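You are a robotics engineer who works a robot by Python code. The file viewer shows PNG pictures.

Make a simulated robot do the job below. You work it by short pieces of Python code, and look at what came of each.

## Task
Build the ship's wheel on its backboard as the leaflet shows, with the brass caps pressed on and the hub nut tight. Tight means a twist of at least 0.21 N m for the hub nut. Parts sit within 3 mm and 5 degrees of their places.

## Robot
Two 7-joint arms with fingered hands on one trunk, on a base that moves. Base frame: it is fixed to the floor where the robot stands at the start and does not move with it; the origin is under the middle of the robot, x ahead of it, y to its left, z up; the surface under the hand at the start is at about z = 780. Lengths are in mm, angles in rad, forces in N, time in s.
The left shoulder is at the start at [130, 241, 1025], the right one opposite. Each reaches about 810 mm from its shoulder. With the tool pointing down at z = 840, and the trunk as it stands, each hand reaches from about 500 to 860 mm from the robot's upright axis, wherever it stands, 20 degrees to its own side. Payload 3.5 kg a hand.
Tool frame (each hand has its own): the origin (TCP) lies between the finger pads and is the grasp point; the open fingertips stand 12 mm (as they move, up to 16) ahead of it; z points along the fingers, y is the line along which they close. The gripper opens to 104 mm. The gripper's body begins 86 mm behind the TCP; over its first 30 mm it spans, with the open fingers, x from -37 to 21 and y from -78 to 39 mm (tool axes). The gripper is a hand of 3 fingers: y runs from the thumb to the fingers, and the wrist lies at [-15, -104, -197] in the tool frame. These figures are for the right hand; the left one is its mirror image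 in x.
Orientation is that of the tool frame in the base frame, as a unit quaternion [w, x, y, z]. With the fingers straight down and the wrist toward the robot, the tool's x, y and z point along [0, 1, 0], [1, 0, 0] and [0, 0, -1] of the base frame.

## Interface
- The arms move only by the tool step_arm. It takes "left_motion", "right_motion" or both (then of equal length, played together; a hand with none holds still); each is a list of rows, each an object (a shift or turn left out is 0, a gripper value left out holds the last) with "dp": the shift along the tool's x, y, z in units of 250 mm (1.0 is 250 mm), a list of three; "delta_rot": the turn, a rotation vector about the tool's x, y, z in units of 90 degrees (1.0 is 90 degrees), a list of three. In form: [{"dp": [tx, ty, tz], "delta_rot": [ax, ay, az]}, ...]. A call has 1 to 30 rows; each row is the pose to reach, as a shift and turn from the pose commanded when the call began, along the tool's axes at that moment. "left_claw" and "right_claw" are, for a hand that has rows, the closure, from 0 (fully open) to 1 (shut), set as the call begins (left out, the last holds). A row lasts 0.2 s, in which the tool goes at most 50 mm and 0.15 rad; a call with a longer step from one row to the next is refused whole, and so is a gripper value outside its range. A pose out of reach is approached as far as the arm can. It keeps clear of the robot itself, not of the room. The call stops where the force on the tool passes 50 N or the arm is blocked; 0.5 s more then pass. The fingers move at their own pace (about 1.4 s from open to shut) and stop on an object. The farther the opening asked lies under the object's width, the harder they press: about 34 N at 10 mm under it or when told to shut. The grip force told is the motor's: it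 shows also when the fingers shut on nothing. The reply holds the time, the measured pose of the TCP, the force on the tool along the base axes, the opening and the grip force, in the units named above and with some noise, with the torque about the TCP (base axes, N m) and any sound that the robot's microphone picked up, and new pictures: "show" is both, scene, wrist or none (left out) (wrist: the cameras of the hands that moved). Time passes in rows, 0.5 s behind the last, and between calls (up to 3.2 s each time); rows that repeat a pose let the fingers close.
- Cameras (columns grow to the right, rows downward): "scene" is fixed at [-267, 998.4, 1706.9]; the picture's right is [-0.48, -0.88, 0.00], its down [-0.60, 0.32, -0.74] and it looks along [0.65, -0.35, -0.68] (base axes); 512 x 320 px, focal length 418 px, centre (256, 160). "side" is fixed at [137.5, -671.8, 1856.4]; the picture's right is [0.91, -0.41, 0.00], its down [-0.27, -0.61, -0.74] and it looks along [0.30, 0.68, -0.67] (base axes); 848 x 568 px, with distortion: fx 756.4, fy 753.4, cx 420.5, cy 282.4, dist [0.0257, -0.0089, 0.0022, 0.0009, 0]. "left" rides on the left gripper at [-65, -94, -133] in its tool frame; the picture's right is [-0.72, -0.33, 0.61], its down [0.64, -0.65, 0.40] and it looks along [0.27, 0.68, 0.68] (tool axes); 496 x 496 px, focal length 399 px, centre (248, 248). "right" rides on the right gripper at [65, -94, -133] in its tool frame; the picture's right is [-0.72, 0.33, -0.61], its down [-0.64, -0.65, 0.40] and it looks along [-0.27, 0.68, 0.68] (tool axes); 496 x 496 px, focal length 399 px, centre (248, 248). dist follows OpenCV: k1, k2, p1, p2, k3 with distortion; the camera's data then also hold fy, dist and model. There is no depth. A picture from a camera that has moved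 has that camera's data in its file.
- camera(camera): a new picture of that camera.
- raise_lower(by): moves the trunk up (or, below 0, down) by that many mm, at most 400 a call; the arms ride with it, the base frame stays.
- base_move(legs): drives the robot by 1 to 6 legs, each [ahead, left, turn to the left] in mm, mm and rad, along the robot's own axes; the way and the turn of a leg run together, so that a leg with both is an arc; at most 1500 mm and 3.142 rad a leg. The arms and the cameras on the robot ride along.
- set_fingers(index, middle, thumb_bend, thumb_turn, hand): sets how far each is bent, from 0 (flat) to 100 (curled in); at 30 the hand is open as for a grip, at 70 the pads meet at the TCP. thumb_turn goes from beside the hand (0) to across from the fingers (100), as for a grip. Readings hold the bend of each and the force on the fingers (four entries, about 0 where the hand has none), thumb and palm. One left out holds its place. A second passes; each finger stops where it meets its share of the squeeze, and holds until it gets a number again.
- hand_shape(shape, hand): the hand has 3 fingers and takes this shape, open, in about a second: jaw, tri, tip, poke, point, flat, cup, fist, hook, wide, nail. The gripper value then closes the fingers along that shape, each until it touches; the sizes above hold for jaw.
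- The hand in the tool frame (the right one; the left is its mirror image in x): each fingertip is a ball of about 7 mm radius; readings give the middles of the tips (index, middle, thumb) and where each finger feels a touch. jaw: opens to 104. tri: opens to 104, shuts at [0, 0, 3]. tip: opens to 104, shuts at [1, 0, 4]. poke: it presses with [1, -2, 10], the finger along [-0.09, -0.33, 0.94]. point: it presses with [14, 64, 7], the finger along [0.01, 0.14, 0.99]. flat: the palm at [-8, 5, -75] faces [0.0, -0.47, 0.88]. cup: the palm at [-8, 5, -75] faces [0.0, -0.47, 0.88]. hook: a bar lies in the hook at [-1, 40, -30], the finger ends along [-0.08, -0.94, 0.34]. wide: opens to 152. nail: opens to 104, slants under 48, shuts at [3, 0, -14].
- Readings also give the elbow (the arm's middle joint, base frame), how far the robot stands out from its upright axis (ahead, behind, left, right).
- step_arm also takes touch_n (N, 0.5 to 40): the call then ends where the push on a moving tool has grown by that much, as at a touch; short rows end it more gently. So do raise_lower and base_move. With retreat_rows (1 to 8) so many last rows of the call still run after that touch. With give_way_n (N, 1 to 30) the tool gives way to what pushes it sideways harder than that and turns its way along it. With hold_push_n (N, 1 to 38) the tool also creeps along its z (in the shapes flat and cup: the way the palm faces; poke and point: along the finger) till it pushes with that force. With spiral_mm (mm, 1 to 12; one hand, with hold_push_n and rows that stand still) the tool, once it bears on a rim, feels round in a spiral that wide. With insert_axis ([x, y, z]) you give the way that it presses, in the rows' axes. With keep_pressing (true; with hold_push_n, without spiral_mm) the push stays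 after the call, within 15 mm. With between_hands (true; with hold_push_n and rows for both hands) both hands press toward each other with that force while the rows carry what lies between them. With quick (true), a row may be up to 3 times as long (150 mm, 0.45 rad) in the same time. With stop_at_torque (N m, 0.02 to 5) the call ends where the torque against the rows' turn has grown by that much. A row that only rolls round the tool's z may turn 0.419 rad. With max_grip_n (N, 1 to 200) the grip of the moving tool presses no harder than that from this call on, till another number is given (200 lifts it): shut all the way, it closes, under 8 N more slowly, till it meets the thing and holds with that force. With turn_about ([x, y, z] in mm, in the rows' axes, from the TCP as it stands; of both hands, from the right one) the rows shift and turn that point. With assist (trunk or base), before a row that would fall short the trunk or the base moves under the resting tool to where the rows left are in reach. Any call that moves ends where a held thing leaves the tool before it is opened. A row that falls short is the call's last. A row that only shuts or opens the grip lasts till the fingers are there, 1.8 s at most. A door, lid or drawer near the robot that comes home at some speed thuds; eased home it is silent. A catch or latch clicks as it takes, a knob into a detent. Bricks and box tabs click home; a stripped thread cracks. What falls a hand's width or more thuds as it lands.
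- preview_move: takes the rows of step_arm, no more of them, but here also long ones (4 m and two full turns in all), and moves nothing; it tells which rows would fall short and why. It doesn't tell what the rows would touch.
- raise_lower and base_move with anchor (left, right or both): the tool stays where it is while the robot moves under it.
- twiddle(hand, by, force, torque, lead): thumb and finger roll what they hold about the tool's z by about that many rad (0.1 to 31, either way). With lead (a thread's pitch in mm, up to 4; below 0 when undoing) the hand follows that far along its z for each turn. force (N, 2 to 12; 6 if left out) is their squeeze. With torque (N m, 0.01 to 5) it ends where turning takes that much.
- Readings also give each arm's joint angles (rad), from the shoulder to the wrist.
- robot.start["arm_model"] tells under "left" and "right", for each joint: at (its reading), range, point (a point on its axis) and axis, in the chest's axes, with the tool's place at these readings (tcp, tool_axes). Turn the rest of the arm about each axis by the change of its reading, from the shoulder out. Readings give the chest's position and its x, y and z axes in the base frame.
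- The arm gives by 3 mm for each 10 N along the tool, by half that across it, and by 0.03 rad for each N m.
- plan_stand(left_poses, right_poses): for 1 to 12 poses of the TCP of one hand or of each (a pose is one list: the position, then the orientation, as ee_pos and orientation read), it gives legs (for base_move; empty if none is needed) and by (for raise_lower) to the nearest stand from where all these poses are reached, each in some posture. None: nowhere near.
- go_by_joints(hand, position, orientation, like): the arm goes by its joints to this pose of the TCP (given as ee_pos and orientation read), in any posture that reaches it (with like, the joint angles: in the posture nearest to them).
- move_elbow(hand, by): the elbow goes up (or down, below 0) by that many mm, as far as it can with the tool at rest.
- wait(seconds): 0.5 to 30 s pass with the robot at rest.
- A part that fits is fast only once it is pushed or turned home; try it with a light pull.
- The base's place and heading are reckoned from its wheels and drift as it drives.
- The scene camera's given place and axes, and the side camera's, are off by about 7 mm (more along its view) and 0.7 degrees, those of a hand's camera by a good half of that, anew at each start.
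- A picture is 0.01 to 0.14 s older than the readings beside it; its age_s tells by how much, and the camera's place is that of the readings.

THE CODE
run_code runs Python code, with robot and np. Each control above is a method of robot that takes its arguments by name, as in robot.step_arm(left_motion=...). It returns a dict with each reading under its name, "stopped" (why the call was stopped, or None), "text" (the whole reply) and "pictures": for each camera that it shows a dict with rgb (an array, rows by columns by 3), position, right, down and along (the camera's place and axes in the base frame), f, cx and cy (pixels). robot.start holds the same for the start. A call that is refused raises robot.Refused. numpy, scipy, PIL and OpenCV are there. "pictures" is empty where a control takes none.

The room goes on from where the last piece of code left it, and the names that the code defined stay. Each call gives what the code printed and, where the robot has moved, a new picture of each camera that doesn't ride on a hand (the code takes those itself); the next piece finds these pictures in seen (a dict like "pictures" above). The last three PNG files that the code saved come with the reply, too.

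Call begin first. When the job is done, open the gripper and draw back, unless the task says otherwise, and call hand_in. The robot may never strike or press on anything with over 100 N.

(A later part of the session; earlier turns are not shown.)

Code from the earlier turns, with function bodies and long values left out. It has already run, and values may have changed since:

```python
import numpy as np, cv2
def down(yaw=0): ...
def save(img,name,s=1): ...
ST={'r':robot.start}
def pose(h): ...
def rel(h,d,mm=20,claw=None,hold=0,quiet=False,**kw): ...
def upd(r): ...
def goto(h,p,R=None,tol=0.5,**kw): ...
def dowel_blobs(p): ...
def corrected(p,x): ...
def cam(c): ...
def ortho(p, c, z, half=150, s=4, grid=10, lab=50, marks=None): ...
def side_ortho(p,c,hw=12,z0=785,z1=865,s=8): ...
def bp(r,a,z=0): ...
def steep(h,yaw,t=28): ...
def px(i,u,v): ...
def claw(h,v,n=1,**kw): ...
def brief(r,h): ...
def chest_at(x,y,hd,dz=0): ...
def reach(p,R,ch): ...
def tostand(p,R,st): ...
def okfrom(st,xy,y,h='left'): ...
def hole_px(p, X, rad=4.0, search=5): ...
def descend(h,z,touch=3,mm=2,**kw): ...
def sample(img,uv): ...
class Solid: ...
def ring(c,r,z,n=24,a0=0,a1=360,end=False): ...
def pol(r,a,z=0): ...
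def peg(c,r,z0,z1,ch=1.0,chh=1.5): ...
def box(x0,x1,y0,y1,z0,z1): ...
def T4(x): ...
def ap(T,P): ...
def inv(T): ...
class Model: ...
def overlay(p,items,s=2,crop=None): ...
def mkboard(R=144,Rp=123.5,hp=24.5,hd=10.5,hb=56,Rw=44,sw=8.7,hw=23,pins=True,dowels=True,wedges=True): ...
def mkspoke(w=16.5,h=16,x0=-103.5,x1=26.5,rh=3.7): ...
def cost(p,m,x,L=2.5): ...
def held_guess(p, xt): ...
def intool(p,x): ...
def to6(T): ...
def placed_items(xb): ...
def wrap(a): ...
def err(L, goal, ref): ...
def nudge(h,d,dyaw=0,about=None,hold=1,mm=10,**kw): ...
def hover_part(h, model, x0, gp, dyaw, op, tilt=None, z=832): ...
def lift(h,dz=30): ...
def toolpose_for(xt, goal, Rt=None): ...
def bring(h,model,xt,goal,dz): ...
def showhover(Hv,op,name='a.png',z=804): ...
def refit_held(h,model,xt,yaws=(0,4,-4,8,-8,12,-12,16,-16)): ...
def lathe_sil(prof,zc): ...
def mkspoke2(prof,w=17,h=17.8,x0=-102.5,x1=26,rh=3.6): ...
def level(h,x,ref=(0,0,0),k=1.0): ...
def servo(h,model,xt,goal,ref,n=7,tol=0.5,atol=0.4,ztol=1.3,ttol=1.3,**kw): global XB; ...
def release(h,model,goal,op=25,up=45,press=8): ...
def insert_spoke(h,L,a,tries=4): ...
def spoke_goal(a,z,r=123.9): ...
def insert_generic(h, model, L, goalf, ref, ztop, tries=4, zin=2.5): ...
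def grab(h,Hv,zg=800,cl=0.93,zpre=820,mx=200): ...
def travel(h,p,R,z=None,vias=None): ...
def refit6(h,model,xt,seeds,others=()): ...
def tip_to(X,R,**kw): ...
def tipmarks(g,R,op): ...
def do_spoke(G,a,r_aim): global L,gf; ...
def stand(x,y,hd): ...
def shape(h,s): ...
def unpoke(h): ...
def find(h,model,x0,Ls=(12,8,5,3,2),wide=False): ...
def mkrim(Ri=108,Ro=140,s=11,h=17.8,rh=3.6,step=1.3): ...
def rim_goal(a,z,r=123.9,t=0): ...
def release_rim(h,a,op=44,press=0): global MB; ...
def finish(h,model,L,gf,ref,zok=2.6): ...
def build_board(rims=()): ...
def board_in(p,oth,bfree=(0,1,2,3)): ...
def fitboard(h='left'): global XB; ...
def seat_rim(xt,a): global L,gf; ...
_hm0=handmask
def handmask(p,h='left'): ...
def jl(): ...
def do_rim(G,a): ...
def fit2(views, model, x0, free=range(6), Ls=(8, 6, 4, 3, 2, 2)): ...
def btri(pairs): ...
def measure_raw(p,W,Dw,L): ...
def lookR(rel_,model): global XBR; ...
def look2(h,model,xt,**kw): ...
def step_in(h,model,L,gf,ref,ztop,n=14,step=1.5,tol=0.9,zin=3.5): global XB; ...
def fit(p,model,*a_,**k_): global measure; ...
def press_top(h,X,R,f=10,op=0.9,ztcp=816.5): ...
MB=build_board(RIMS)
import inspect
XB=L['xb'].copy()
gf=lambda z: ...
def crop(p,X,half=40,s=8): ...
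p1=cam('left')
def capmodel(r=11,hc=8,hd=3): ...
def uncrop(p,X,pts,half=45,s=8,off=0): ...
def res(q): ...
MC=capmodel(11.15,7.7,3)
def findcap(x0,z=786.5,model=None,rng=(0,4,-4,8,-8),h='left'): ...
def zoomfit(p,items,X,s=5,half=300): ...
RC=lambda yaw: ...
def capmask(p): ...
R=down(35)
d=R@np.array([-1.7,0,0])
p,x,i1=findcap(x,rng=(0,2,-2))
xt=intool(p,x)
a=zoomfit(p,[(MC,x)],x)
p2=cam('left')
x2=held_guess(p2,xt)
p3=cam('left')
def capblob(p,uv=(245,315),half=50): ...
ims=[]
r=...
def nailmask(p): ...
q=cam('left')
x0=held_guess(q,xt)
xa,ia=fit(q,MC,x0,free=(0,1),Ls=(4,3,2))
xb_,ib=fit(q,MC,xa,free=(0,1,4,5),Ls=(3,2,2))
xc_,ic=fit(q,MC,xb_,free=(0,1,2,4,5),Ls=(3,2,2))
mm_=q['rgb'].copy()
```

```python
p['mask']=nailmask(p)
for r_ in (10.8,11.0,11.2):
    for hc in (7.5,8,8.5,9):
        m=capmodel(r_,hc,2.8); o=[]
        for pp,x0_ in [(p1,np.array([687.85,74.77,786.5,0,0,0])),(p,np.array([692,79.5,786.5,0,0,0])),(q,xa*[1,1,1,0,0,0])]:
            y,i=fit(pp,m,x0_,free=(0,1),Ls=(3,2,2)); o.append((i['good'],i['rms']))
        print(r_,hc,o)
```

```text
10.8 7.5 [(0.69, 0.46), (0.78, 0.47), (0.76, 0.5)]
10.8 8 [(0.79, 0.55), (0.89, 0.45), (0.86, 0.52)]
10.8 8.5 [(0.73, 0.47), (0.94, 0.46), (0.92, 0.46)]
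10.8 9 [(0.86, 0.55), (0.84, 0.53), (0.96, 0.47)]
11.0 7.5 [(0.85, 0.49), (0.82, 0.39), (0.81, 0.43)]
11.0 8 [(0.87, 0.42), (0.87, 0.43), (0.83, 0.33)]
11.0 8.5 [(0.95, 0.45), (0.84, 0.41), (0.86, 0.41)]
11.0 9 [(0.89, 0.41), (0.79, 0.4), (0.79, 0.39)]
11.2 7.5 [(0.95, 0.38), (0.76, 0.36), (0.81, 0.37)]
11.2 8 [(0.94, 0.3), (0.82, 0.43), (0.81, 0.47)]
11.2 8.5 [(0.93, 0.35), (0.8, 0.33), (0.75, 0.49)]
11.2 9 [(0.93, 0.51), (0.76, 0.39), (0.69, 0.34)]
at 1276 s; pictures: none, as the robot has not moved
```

```python
MC=capmodel(11.0,8.4,2.8)
xa,ia=fit(q,MC,xa*[1,1,1,0,0,0],free=(0,1),Ls=(3,2,2)); CT=(inv(np.block([[q['Rt'],q['tcp'][:,None]],[np.zeros((1,3)),np.ones((1,1))]]))@np.r_[xa[:3],1])[:3]
print('cap in tool',CT, to6(intool(q,xa)))
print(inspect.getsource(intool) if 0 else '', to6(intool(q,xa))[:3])
XT=intool(q,xa)
def pinw(a,z=24.5,xb=None): return ap(T4(XB if xb is None else xb),pol(123.9,a,z))
def cap_to(a,gap,yaw):
    R=down(yaw); return pinw(a,24.5+gap)-R@XT[:3,3],R
MP=Model([peg((0,0),3,17.8,24.5,ch=0.8,chh=1.2)] if isinstance(peg((0,0),3,17.8,24.5),Solid) else [Solid(peg((0,0),3,17.8,24.5,ch=0.8,chh=1.2))],[],step=0.7)
rel('left',(0,0,30),mm=8,quiet=True)
t,R=cap_to(330,25,35); print(t); travel('left',t,R,z=885); brief(ST['r'],'left'); jl()
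upd(robot.wait(seconds=0.5)); p=cam('left'); p['hand']='left'; p['mask']=nailmask(p)
x0=held_guess(p,XT); x,i1=fit(p,MC,x0,free=(0,1),Ls=(4,3,2)); xb,i2=board_in(p,[(MC,T4(x))]); print(x,i1,xb,i2)
save(overlay(p,[(MC,x),(MB,xb)],2),'a.png')
```

```text
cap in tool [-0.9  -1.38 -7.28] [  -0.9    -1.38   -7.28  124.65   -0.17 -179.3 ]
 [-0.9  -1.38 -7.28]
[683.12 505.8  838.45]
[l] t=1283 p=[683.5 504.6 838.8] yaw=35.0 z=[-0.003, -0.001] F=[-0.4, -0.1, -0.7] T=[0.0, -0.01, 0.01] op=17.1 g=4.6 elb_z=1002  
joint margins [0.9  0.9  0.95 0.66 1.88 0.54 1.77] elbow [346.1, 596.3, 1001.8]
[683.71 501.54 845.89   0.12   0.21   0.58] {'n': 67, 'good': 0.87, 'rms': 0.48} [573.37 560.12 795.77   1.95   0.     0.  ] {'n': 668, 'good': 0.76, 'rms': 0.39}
at 1283 s; pictures: scene, side, a.png
```

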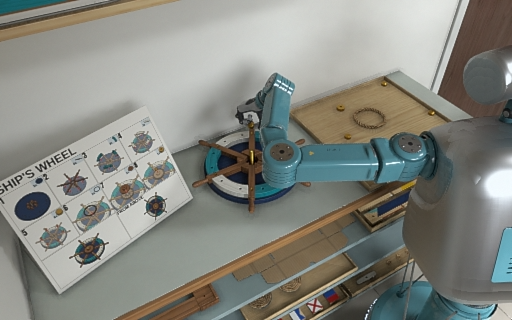

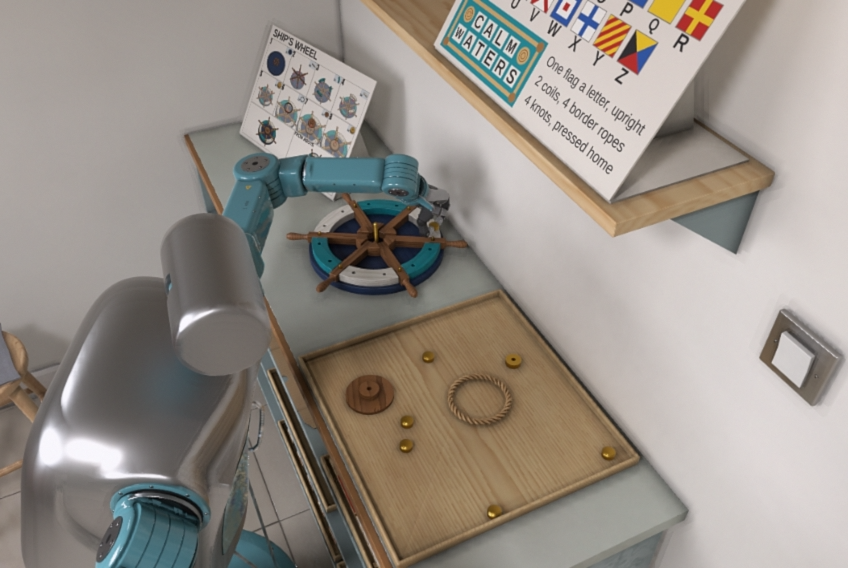

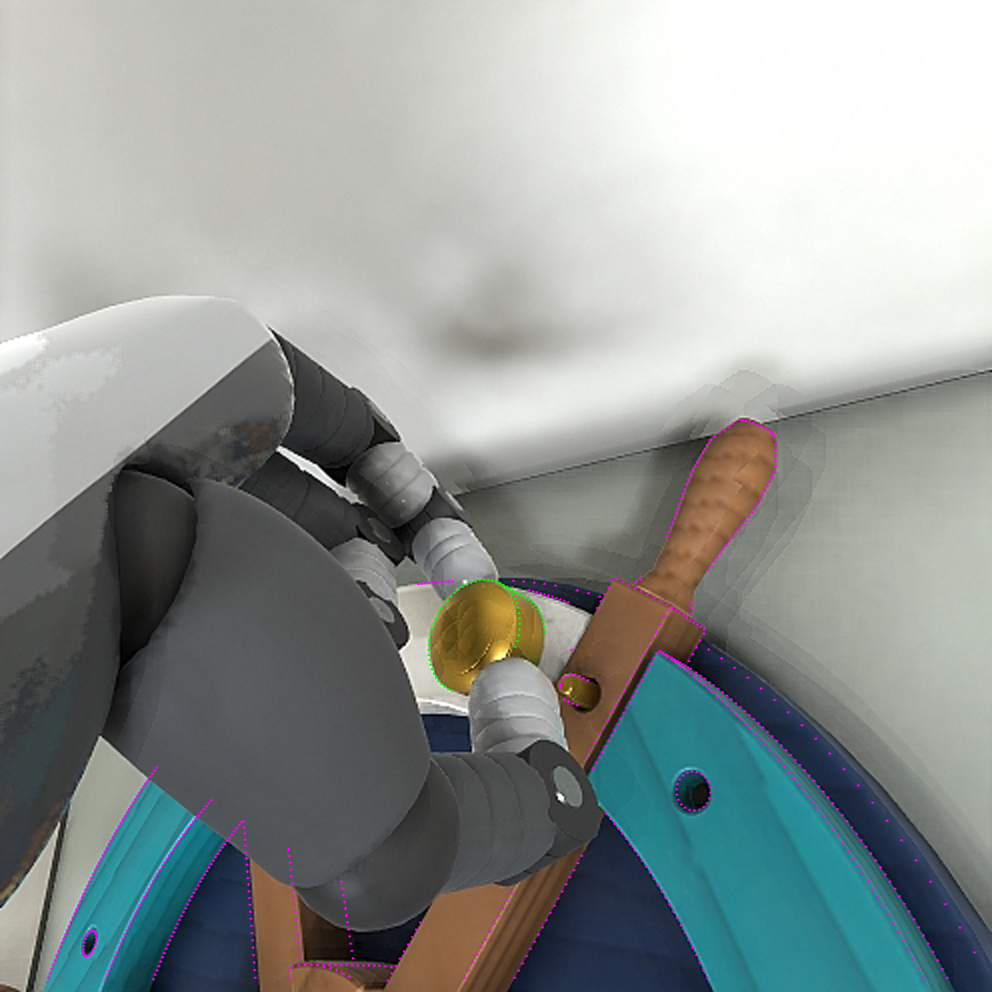

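```python
NP=np.zeros((496,496),np.uint8)
cv2.fillPoly(NP,[(np.array([(0,345),(160,288),(245,290),(280,322),(365,383),(405,428),(470,500),(500,560),(470,565),(420,600),(415,645),(405,658),(432,750),(468,745),(470,700),(566,700),(568,738),(604,788),(604,842),(578,864),(512,892),(440,904),(402,932),(330,936),(292,896),(105,750),(0,915)])/2).astype(np.int32)],1)
_nailmask0=nailmask
def nailmask(p): return _nailmask0(p)|(NP>0)
CAPS=[]
def caps_items(xb): return [(MC,T4(xb)@T4(np.r_[pol(123.9,a_,17.8),0,0,0])) for a_ in CAPS]
def caplook(a,dpin=(0,0),z=None,pinfit=False,tilt=False):
    global XB,XT
    upd(robot.wait(seconds=0.5)); p=cam('left'); p['hand']='left'; p['mask']=nailmask(p)
    x0=held_guess(p,XT); x0[3]=0; x0[4:]=0
    xb,i2=board_in(p,[(MC,T4(x0))]+caps_items(XB))
    if i2['good']>0.55: XB=xb.copy()
    if z is not None:   # slide along the ray to a known height above the board
        k=(xb[2]+z-p['position'][2])/(x0[2]-p['position'][2]); x0[:3]=p['position']+k*(x0[:3]-p['position'])
    x,i1=fit(p,MC,x0,free=(0,1),Ls=(4,3,2,2))
    xt_,it=fit(p,MC,x,free=(0,1,4,5),Ls=(3,2,2))
    if tilt and it['good']>i1['good']: x,i1=xt_,it
    if z is None and i1['good']>0.7: XT=intool(p,x)
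    pw=ap(T4(xb),pol(123.9,a,0)+np.r_[dpin,0]); L=dict(p=p,x=x,xb=xb,i1=i1,i2=i2,tilt=xt_[4:],d=pw[:2]-x[:2],gap=x[2]-xb[2]-24.5)
    if pinfit:
        y,ip=fit(p,MP,np.r_[pw,0,0,0],free=(0,1),others=[(MC,T4(x))],Ls=(3,2,2)); L['dpin']=ap(inv(T4(xb)),y[:3])[:2]-pol(123.9,a,0)[:2]; L['pin']=y; L['ip']=ip
    F=ST['r'].get('left_mean force')
    print('  cap d',L['d'],'gap %.1f'%L['gap'],'tilt',L['tilt'].round(1),i1['good'],'board',xb[:4],i2['good'],'F',F,'tcpz %.1f'%pose('left')[0][2],(L['dpin'],ip) if pinfit else '')
    return L
a=330
L=caplook(a,pinfit=True)
im=zoomfit(L['p'],[(MC,L['x']),(MP,L['pin'])],L['x'][:3]-[0,0,18],s=6)
save(im,'a.png')
```

```text
cap d [-1.03  0.32] gap 25.6 tilt [ 1.4 -2.2] 0.9 board [573.36 560.12 795.79   1.95] 0.81 F [-0.23, -0.11, -0.21] tcpz 838.6 (array([-0.23,  0.56]), {'n': 33, 'good': 0.88, 'rms': 0.44})
at 1284 s; pictures: scene, side, a.png
```

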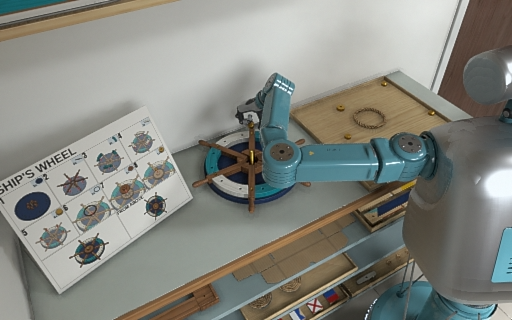

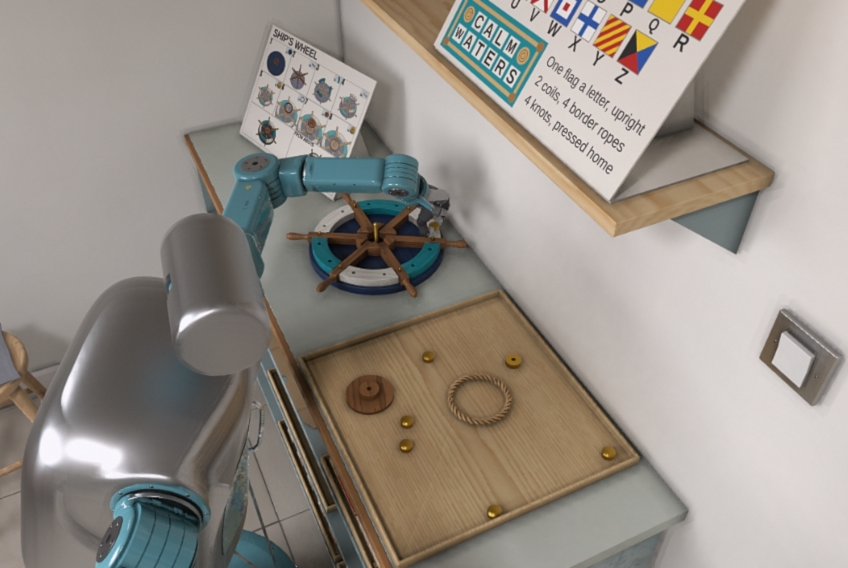

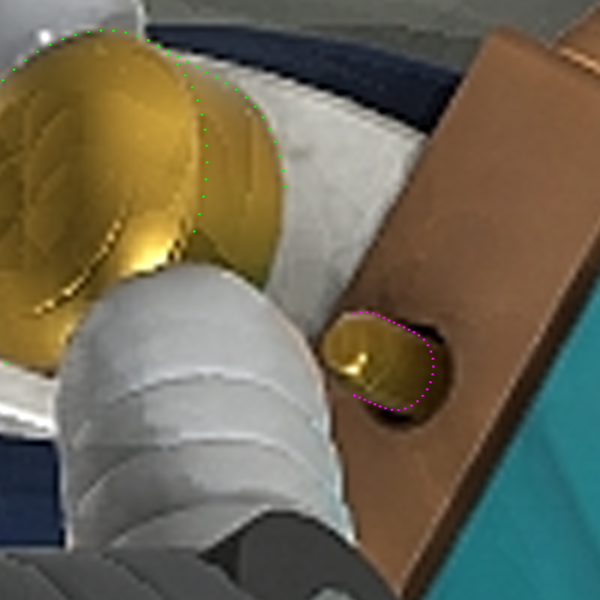

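```python
def capservo(a,gap=2.5,dpin=(0,0),n=6,tol=0.45):
    for k in range(n):
        L=caplook(a,dpin)
        if L['i1']['good']<0.55 or L['i2']['good']<0.5: print('bad'); L['ok']=False; return L
        e=np.hypot(*L['d']); dz=gap-L['gap']
        if e<tol and abs(dz)<1.3: L['ok']=True; return L
        if k<n-1: nudge('left',np.r_[L['d']*(1 if e>2 else 0.7),dz if abs(dz)>1.3 else 0])
    L['ok']=e<0.8; return L
dp=(0,0.3)
L=capservo(a,2.5,dp)
if L['ok']:
    r=rel('left',(0,0,-8),mm=0.8,touch_n=1.5); print(r['left_finger forces'])
    L=caplook(a,dp)
save(zoomfit(L['p'],[(MC,L['x']),(MB,L['xb'])],L['x'],s=5,half=400),'a.png')
```

```text
cap d [-0.94  0.71] gap 25.8 tilt [ 0.1 -2. ] 0.9 board [573.55 560.25 795.61   1.89] 0.81 F [-0.09, -0.08, -0.35] tcpz 838.6 
  cap d [-0.95 -2.51] gap 2.3 tilt [-1.  -2.3] 0.84 board [573.6  562.21 795.94   1.78] 0.8 F [0.26, -0.17, -0.25] tcpz 815.5 
  cap d [-0.42  0.65] gap 3.6 tilt [-0.4 -3.2] 0.73 board [573.49 561.36 795.39   1.9 ] 0.81 F [-0.25, -0.04, -0.42] tcpz 816.2 
  cap d [1.1  1.41] gap 2.9 tilt [-0.4 -3. ] 0.77 board [574.15 561.88 796.35   1.69] 0.83 F [0.09, 0.22, -0.66] tcpz 816.5 
  cap d [1.08 1.44] gap 2.9 tilt [-0.2 -3. ] 0.79 board [574.13 561.85 796.36   1.7 ] 0.8 F [0.13, 0.13, -0.51] tcpz 816.5 
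  cap d [-0.21 -0.68] gap 3.0 tilt [-1.2 -2.6] 0.83 board [573.34 562.24 795.73   1.87] 0.79 F [-0.09, -0.19, -0.25] tcpz 815.9 
[l] t=1291 p=[683.8 507.4 814.6] yaw=35.0 z=[-0.001, -0.002] F=[0.2, 1.9, 0.3] T=[-0.02, -0.03, 0.01] op=17.0 g=5.1 elb_z=1003 STOP:stopped in row 3 (left hand): the force on the tool changed by as much as was asked; the commanded pose now li 
[5.8, 0.0, 0.1, 0.0, 5.5, 0.0]
  cap d [-1.61 -2.06] gap 1.0 tilt [ 0.4 -0.6] 0.88 board [573.49 561.82 796.35   1.78] 0.8 F [-0.03, 0.12, 0.02] tcpz 814.6
at 1291 s; pictures: scene, side, a.png
```

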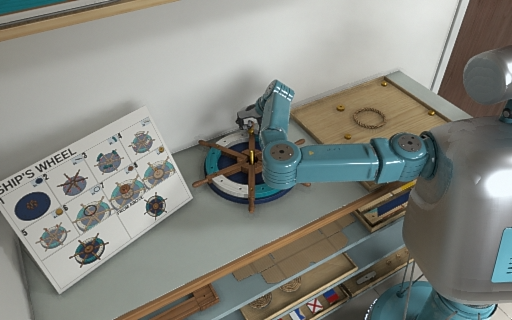

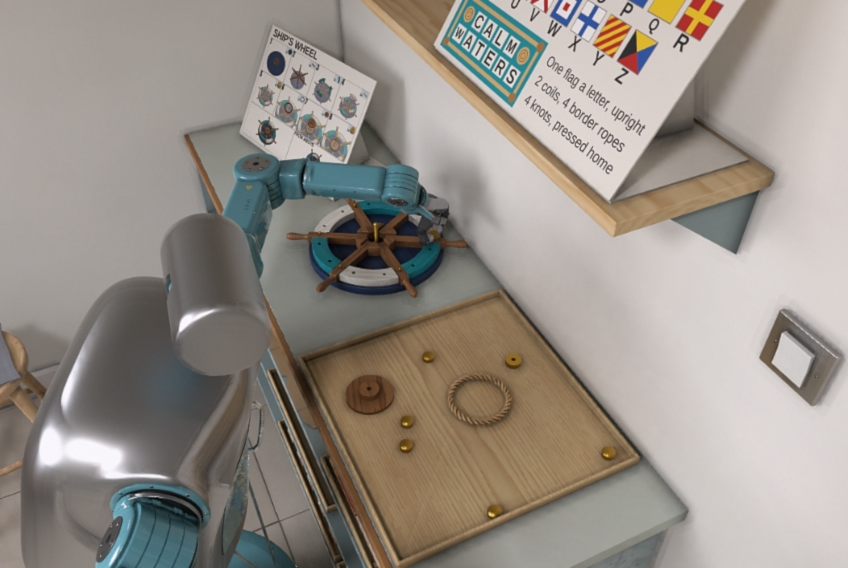

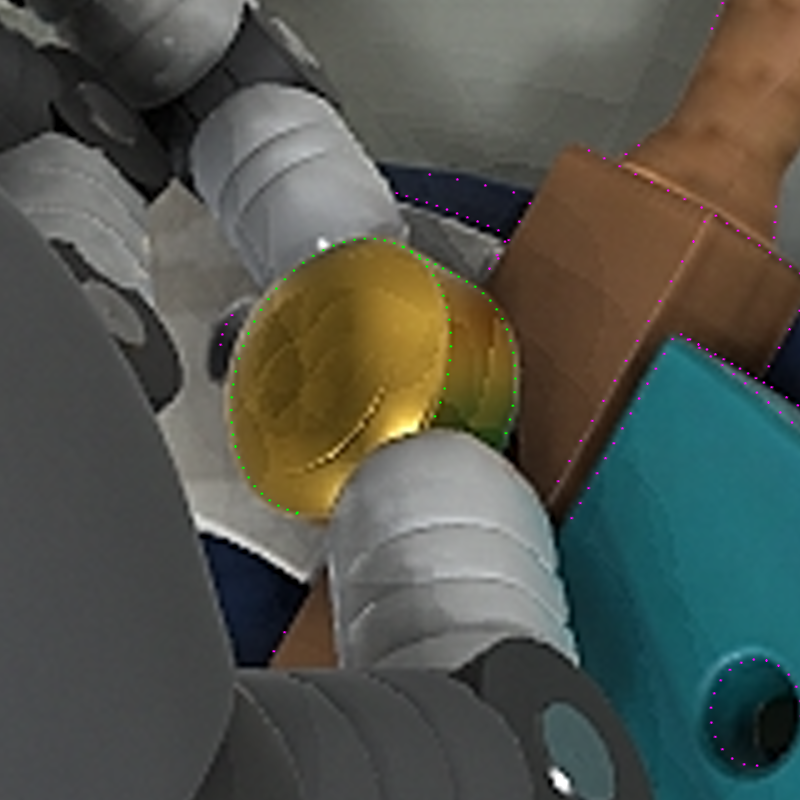

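```python
def capdown(a,dp,L,n=14,step=0.8,tol=0.7,zend=-3.0):
    for k in range(n):
        e=np.hypot(*L['d']); F=np.array(ST['r']['left_mean force'])
        if L['gap']<zend or F[2]>1.5 or L['i1']['good']<0.5 or np.abs(L['tilt']).max()>9: break
        dz=-step if (e<tol or L['gap']>2.0 or L['gap']<-1.0) else 0
        dxy=np.clip(L['d']*0.5,-1.2,1.2) if L['gap']>-1.0 else np.clip(F[:2]*0.3,-0.5,0.5)
        rel('left',np.r_[dxy,dz],mm=3,hold=1,quiet=True)
        L=caplook(a,dp)
    return L
rel('left',(0,0,6),mm=3,quiet=True); L=caplook(a,dp)
L=capdown(a,dp,L,n=18)
save(zoomfit(L['p'],[(MC,L['x']),(MB,L['xb'])],L['x'],s=5,half=400),'a.png')
```

```text
cap d [-0.43 -0.02] gap 9.6 tilt [ 0.4 -1.6] 0.93 board [573.87 561.36 796.02   1.85] 0.79 F [0.01, -0.1, -1.15] tcpz 822.8 
  cap d [-0.94 -0.98] gap 7.2 tilt [ 0.3 -1.2] 0.93 board [573.23 561.17 796.44   1.89] 0.81 F [-0.37, -0.34, -0.15] tcpz 820.9 
  cap d [-0.87 -0.71] gap 6.3 tilt [ 0.8 -1.5] 0.93 board [572.49 562.16 795.88   1.94] 0.77 F [0.0, 0.07, -0.6] tcpz 819.4 
  cap d [-0.43 -0.18] gap 5.9 tilt [ 0.3 -1.2] 0.95 board [572.38 561.86 796.77   1.93] 0.8 F [0.18, -0.32, -0.83] tcpz 819.9 
  cap d [ 0.12 -1.14] gap 5.2 tilt [ 0.5 -1.1] 0.99 board [572.82 560.68 796.61   1.91] 0.77 F [-0.1, 0.24, -0.61] tcpz 819.0 
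  cap d [0.13 0.89] gap 5.0 tilt [ 0.5 -1.6] 0.89 board [574.01 561.14 796.43   1.93] 0.79 F [-0.57, 0.07, -0.42] tcpz 818.6 
  cap d [ 0.55 -0.01] gap 4.2 tilt [ 0.4 -1.8] 0.92 board [574.19 561.49 795.56   1.94] 0.77 F [0.02, 0.02, -0.26] tcpz 817.0 
  cap d [ 0.22 -0.8 ] gap 1.7 tilt [-0.3 -1.6] 0.85 board [573.16 562.38 795.64   1.78] 0.8 F [-0.18, -0.52, -0.41] tcpz 814.6 
  cap d [ 0.06 -0.89] gap 1.6 tilt [-0.1 -1.4] 0.89 board [572.98 562.2  795.8    1.82] 0.8 F [-0.23, -0.65, -0.81] tcpz 814.6 
  cap d [-0.31  0.1 ] gap 1.9 tilt [-0.2 -1.1] 0.95 board [572.77 562.64 796.48   1.86] 0.79 F [0.24, -0.01, -0.02] tcpz 815.6 
  cap d [-0.45 -0.32] gap 0.5 tilt [-0.7 -1. ] 0.94 board [572.53 561.45 796.17   1.79] 0.82 F [-0.37, 0.19, -0.31] tcpz 813.9 
  cap d [ 0.02 -0.35] gap 0.4 tilt [-0.6 -1.3] 0.89 board [574.2  562.32 796.23   1.72] 0.79 F [0.1, -0.16, -0.68] tcpz 813.8 
  cap d [0.43 0.41] gap -0.4 tilt [ 0.5 -1.1] 0.89 board [574.36 560.38 795.91   1.85] 0.81 F [0.11, 0.62, -0.24] tcpz 812.7 
  cap d [0.5  0.67] gap -0.4 tilt [ 0.2 -1. ] 0.87 board [574.34 560.36 795.9    1.85] 0.83 F [-0.43, 0.27, -0.24] tcpz 812.7 
  cap d [0.32 0.31] gap -2.0 tilt [-0.3 -1.1] 0.86 board [573.28 561.52 795.97   1.73] 0.82 F [0.14, 0.71, -0.36] tcpz 811.2 
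  cap d [0.07 0.34] gap -2.0 tilt [0.7 0.4] 0.82 board [573.31 561.55 795.9    1.71] 0.82 F [-1.44, 0.56, -0.23] tcpz 811.1 
  cap d [0.39 1.02] gap -1.0 tilt [ 0.6 -0.3] 0.9 board [574.62 562.67 795.96   1.78] 0.81 F [-1.54, -0.98, 0.03] tcpz 812.2 
  cap d [0.36 0.99] gap -1.0 tilt [ 1.5 -0.6] 0.88 board [574.6  562.64 795.97   1.78] 0.81 F [-1.59, -1.41, -0.32] tcpz 812.2 
  cap d [0.45 1.02] gap -0.9 tilt [ 0.9 -1.5] 0.84 board [574.61 562.61 795.93   1.79] 0.81 F [-2.12, -1.67, -0.05] tcpz 812.2
at 1311 s; pictures: scene, side, a.png
```

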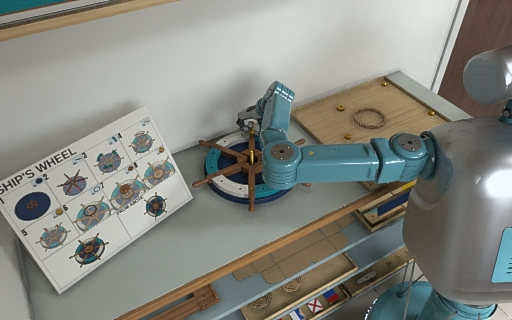

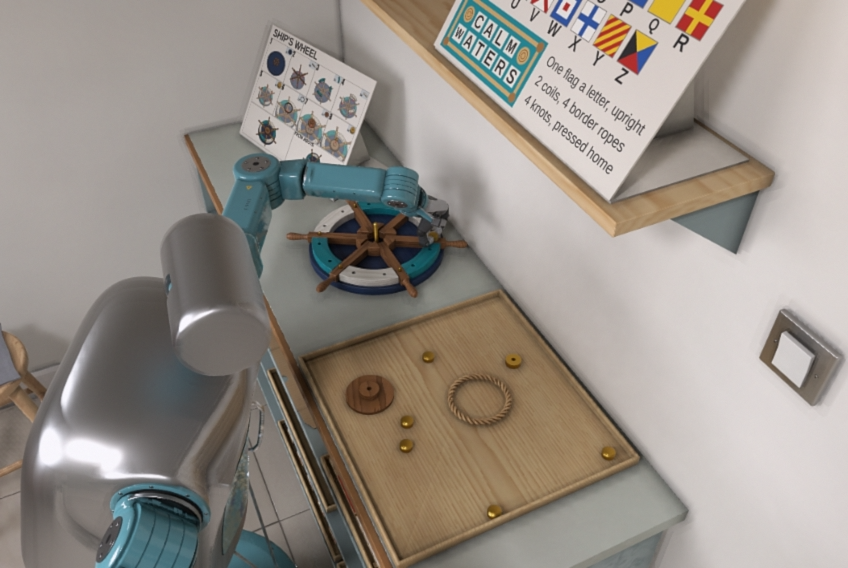

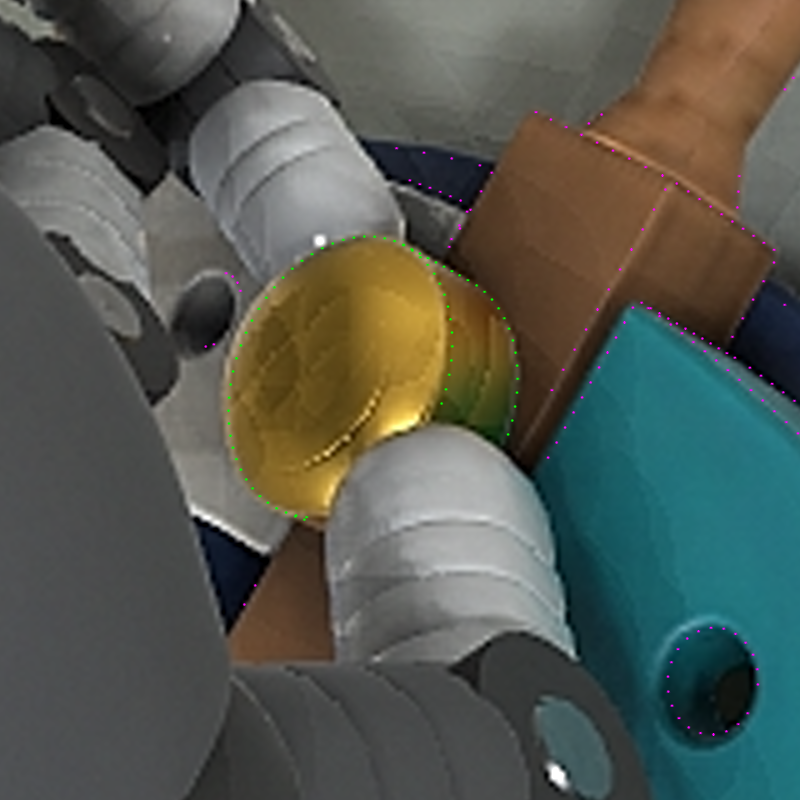

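```python
rel('left',(-1.4,-1.2,-0.5),mm=3,hold=1,quiet=True); L=caplook(a,dp)
for k in range(8):
    F=np.array(ST['r']['left_mean force'])
    if F[2]>3 or L['gap']<-6.3 or np.abs(L['tilt']).max()>8: break
    rel('left',np.r_[np.clip(F[:2]*0.35,-0.6,0.6),-1.0],mm=3,hold=1,quiet=True); L=caplook(a,dp); print(ST['r']['left_finger forces'],ST['r']['left_touch'])
save(zoomfit(L['p'],[(MC,L['x']),(MB,L['xb'])],L['x'],s=5,half=400),'a.png')
```

```text
cap d [ 0.56 -0.53] gap -3.4 tilt [-0.7 -1.5] 0.79 board [574.12 562.02 796.28   1.84] 0.78 F [1.53, 0.54, 0.02] tcpz 810.1 
  cap d [0.74 0.32] gap -3.8 tilt [ 0.6 -1.5] 0.95 board [574.16 561.47 795.41   1.88] 0.77 F [0.37, 0.65, 0.04] tcpz 808.8 
[6.4, 0.0, 0.1, 0.0, 5.5, 0.0] [[-2.3, 10.3, -13.4], None, [-1.6, -12.5, -16.0]]
  cap d [1.14 0.77] gap -3.6 tilt [ 0.5 -1.5] 0.9 board [574.62 561.98 794.95   1.74] 0.82 F [0.08, 0.45, 1.92] tcpz 808.6 
[8.6, 0.0, 0.0, 0.0, 5.8, 0.0] [[-2.2, 10.6, -11.4], None, [-2.6, -11.9, -15.8]]
  cap d [0.69 0.05] gap -4.6 tilt [-0.3 -0.6] 0.9 board [573.73 561.9  796.47   1.88] 0.82 F [-0.31, 0.79, 3.99] tcpz 809.1 
[11.2, 0.0, 0.1, 0.0, 6.4, 0.1] [[-3.3, 11.4, -9.7], None, [-1.4, -11.7, -15.4]]
at 1315 s; pictures: scene, side, a.png
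```

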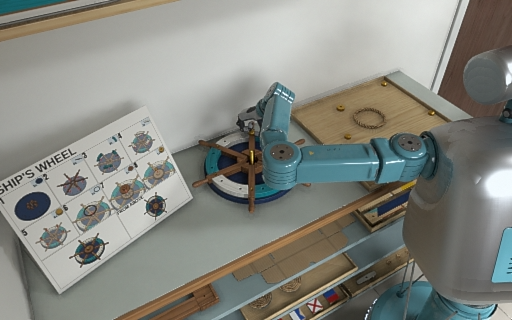

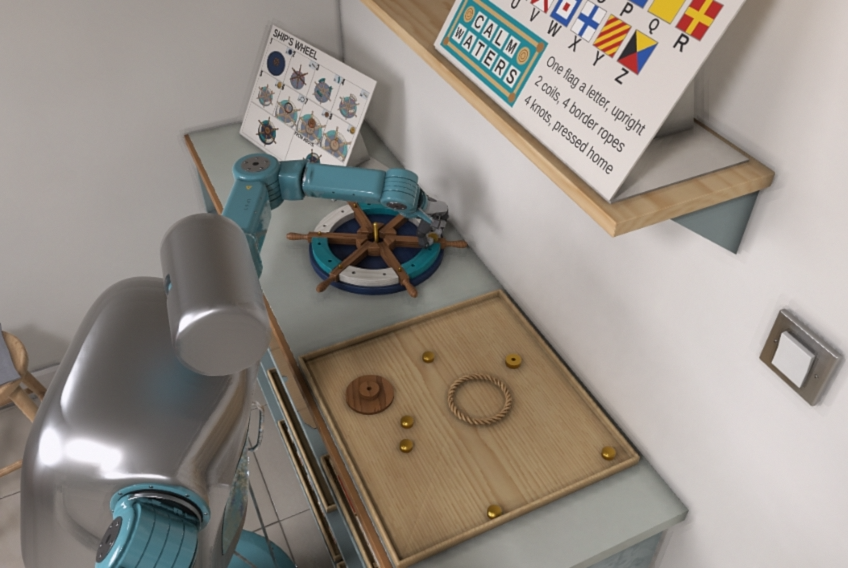

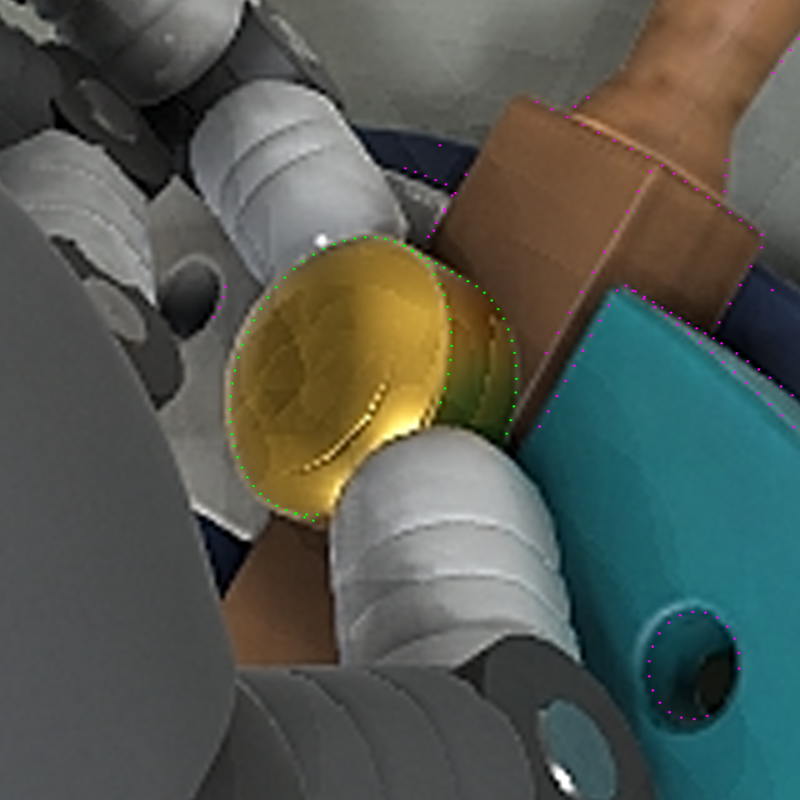

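```python
rel('left',(0,0,0.8),mm=3,hold=1,quiet=True)
r=claw('left',1-34/104,4); brief(r,'left')
rel('left',(0,0,22),mm=5,quiet=True)
def capcheck(a,show=True):
    global XB
    upd(robot.wait(seconds=0.5)); p=cam('left'); p['hand']='left'
    x0=np.r_[pinw(a,18.5),0,0,0]
    xb,i2=board_in(p,[(MC,T4(x0))]+caps_items(XB))
    if i2['good']>0.55: XB=xb.copy()
    x0=np.r_[pinw(a,18.5),0,0,0]
    x,i1=fit(p,MC,x0,free=(0,1),Ls=(6,4,3,2)); x,i1=fit(p,MC,x,free=(0,1,4,5),Ls=(3,2,2))
    # where the ray through the cap's base passes the pin's axis
    dv=x[:3]-p['position']; k=((x0[:2]-p['position'][:2])@dv[:2])/(dv[:2]@dv[:2]); Xr=p['position']+k*dv
    print('cap',a,'base above spoke %.1f'%(Xr[2]-XB[2]-17.8),'side off',(Xr[:2]-x0[:2]).round(1),'tilt',x[4:].round(1),i1,'board',xb[:4],i2['good'])
    return p,x
p,x=capcheck(a)
save(np.hstack([zoomfit(p,[(MC,x),(MB,XB)],x,s=6,half=350),crop(p,x[:3],50,7)]),'a.png')
```

```text
[l] t=1318 p=[683.4 505.8 810.2] yaw=35.0 z=[0.002, -0.001] F=[1.6, 0.3, 3.6] T=[0.05, -0.09, -0.02] op=39.3 g=0.0 elb_z=999  
cap 330 base above spoke 0.9 side off [-0.3  0.1] tilt [-1.6  1.3] {'n': 62, 'good': 0.84, 'rms': 0.41} board [573.32 561.21 796.38   1.85] 0.78
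at 1320 s; pictures: scene, side, a.png
```

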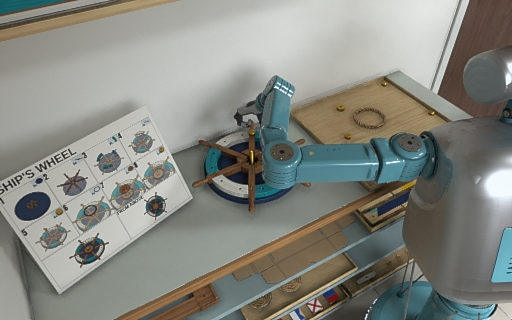

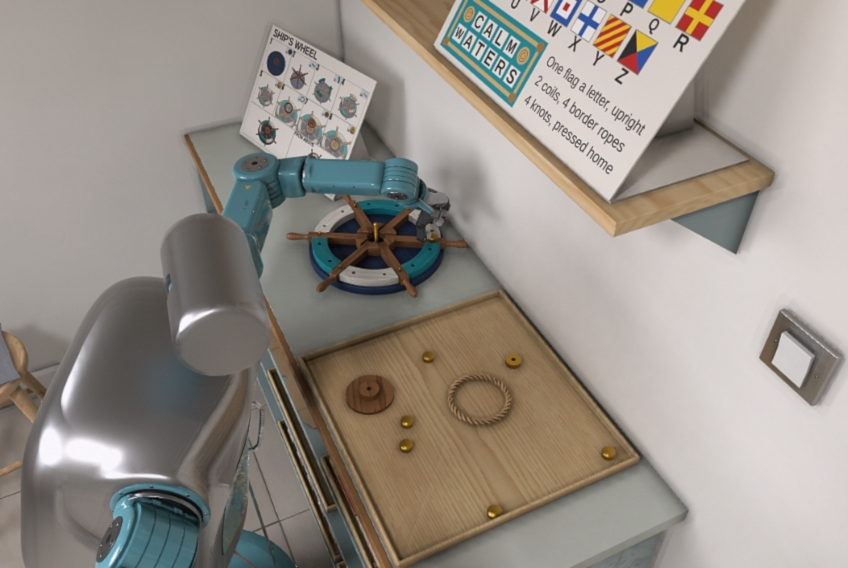

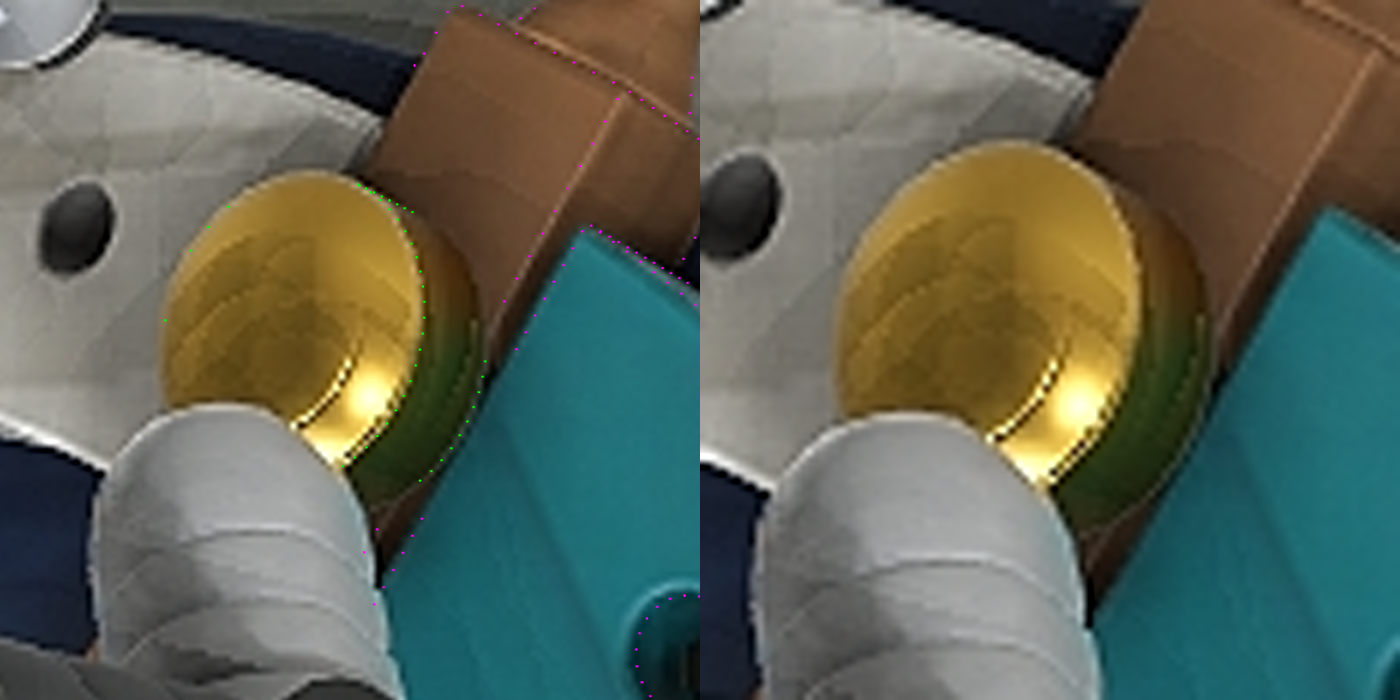

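```python
r=claw('left',1.0,6,max_grip_n=15); print(r['left_fingertips'],r['left_finger forces'])
R=down(35); c=pinw(a,17.8+11.2)-R@np.array([-3,0,-7.])
goto('left',c+[0,0,5],R,mm=5)
r=rel('left',(0,0,-10),mm=1,touch_n=3); print(r['left_touch'],r['left_finger forces'], 'expected',c)
for f in (5,10,15,20):
    r=rel('left',(0,0,0),hold=6,hold_push_n=f); print(r['left_touch'],r['left_finger forces'],r['left_fingertips'])
p=cam('left'); save(crop(p,pinw(a,25),70,6),'a.png')
rel('left',(0,0,25),mm=5)
```

```text
[[-5.5, 2.8, -14.1], [8.5, -3.6, -55.9], [-3.3, -6.5, -15.4]] [0.0, 0.1, 0.0, 0.0, 0.2, 0.0]
[l] t=1326 p=[680.2 504.7 820.9] yaw=35.0 z=[-0.001, -0.002] F=[-0.3, -0.8, 1.0] T=[-0.04, 0.0, 0.03] op=0.0 g=14.6 elb_z=1004 STOP:stopped in row 6 (left hand): the force on the tool changed by as much as was asked; the commanded pose now li 
Traceback (most recent call last):
  File "code135", line 4, in <module>
    r=rel('left',(0,0,-10),mm=1,touch_n=3); print(r['left_touch'],r['left_finger forces'], 'expected',c)
                                                  ~^^^^^^^^^^^^^^
KeyError: 'left_touch'
at 1326 s; pictures: scene, side
```

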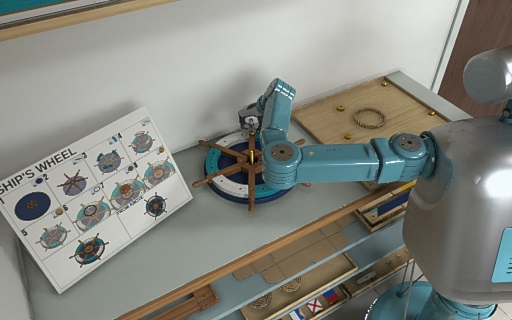

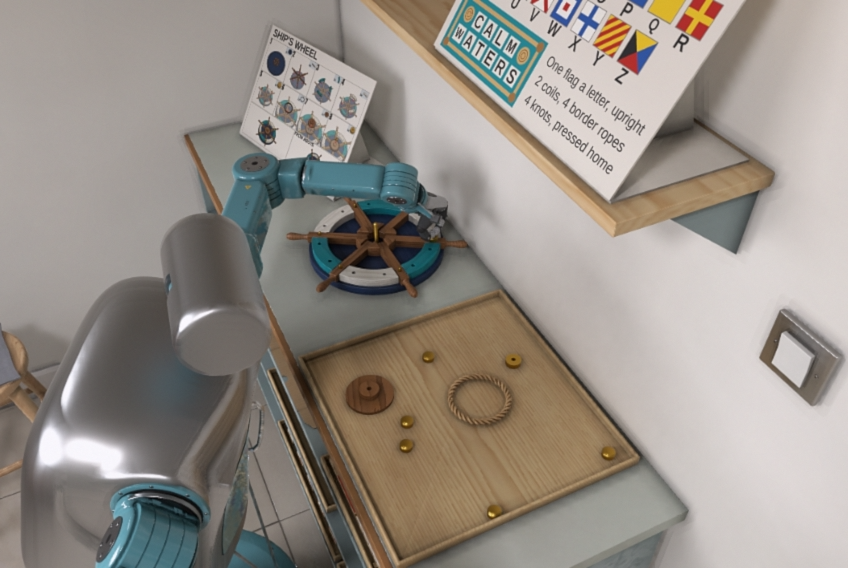

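```python
print(c)
for f in (3,6,10,15,20):
    r=rel('left',(0,0,0),hold=6,hold_push_n=f); print(r.get('left_touch'),r['left_finger forces'],r['left_fingertips'],r.get('left_mean force'))
p=cam('left'); save(crop(p,pinw(a,25),70,6),'a.png')
r=rel('left',(0,0,25),mm=5)
```

```text
[680.85 505.22 818.38]
[l] t=1328 p=[680.5 505.  820.7] yaw=35.0 z=[0.004, 0.003] F=[1.1, -0.1, 2.3] T=[0.05, 0.01, 0.02] op=0.0 g=14.8 elb_z=1002  
None [0.1, 0.0, 0.1, 0.0, 0.1, 0.1] [[-5.5, 2.8, -14.1], [7.8, -1.9, -59.6], [-3.3, -6.5, -15.4]] [0.0, -0.29, 3.27]
[l] t=1330 p=[680.5 504.9 820.5] yaw=35.0 z=[0.007, 0.001] F=[-0.1, 1.0, 6.4] T=[0.0, 0.01, 0.0] op=0.0 g=15.5 elb_z=1002  
None [0.1, 0.1, 0.0, 0.0, 0.0, 0.0] [[-5.5, 2.8, -14.1], [7.8, -1.9, -59.6], [-3.3, -6.5, -15.4]] [-0.27, 0.44, 5.36]
[l] t=1331 p=[681.2 504.4 821.7] yaw=35.0 z=[0.012, 0.001] F=[-0.9, 0.7, 10.0] T=[-0.04, -0.03, 0.05] op=0.0 g=15.0 elb_z=1003  ['heard: snap']
None [0.0, 0.1, 0.0, 0.0, 0.1, 0.0] [[-5.0, 3.1, -14.8], [7.8, -1.9, -59.6], [-2.6, -7.6, -15.9]] [-0.19, 0.53, 9.14]
[l] t=1333 p=[681.4 504.4 821.2] yaw=35.0 z=[0.015, 0.003] F=[-2.6, 0.8, 14.7] T=[-0.01, -0.03, 0.02] op=0.0 g=15.1 elb_z=1003  
[[-3.6, -1.1, -11.4], None, None] [25.7, 0.0, 0.0, 0.0, 0.1, 0.0] [[-5.0, 3.1, -14.8], [7.8, -1.9, -59.6], [-2.6, -7.6, -15.9]] [-0.94, 1.13, 14.2]
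[l] t=1334 p=[681.4 504.1 821.3] yaw=35.1 z=[0.019, 0.001] F=[-1.3, 1.1, 19.1] T=[-0.02, 0.03, 0.04] op=0.0 g=14.7 elb_z=1004  
[[-3.9, -1.0, -10.8], None, None] [30.4, 0.0, 0.0, 0.0, 0.1, 0.0] [[-5.0, 3.1, -14.8], [7.8, -1.9, -59.6], [-2.6, -7.6, -15.9]] [-2.12, 1.49, 18.71]
[l] t=1336 p=[680.6 505.2 834.2] yaw=35.0 z=[0.005, 0.004] F=[0.1, 0.7, -0.5] T=[0.01, -0.02, 0.01] op=0.0 g=15.3 elb_z=1002
at 1336 s; pictures: scene, side, a.png
```

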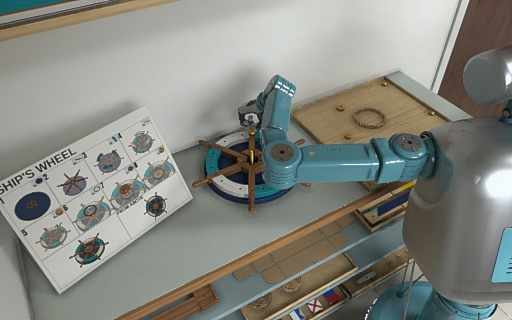

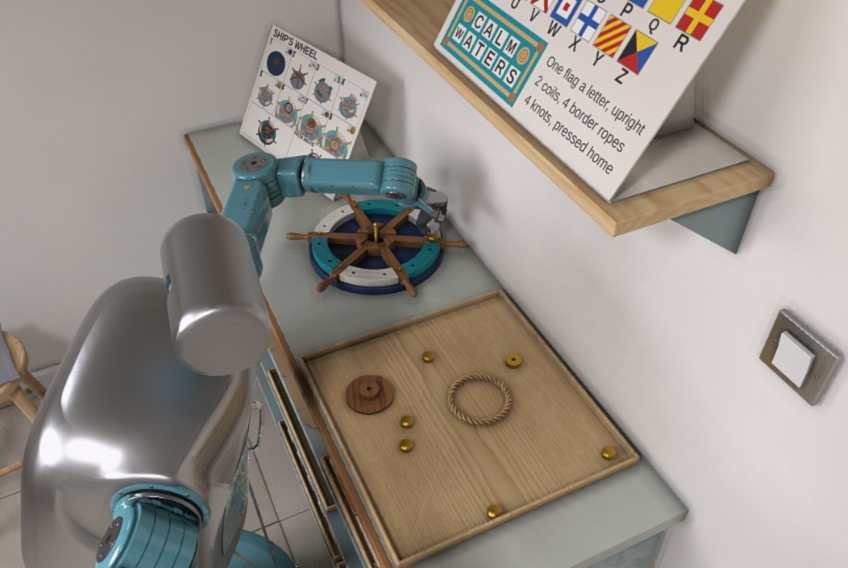

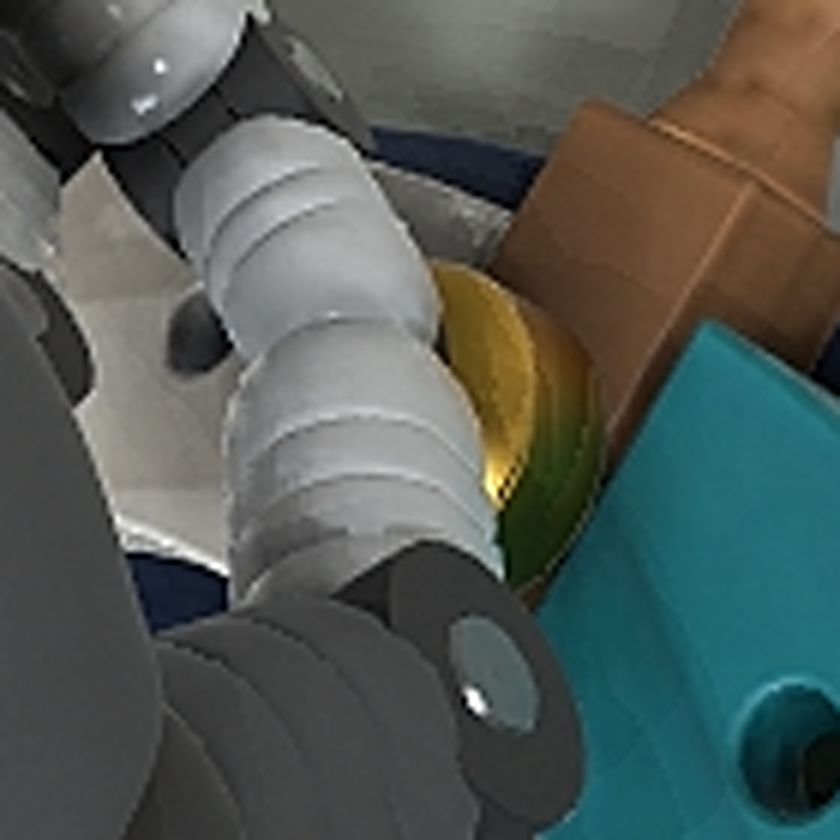

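```python
r=claw('left',1-34/104,4); 
R=down(35); goto('left',pinw(a,17.8)-R@np.array([-12,0,15.]),R,mm=10)
p,x=capcheck(a)
save(np.hstack([zoomfit(p,[(MC,x),(MB,XB)],x,s=6,half=350),crop(p,x[:3],50,7)]),'a.png'); CAPS.append(330)
```

```text
cap 330 base above spoke 1.0 side off [-0.7  0.3] tilt [-0.8  2.2] {'n': 93, 'good': 0.77, 'rms': 0.49} board [572.79 561.91 796.27   1.83] 0.79
at 1340 s; pictures: scene, side, a.png
```

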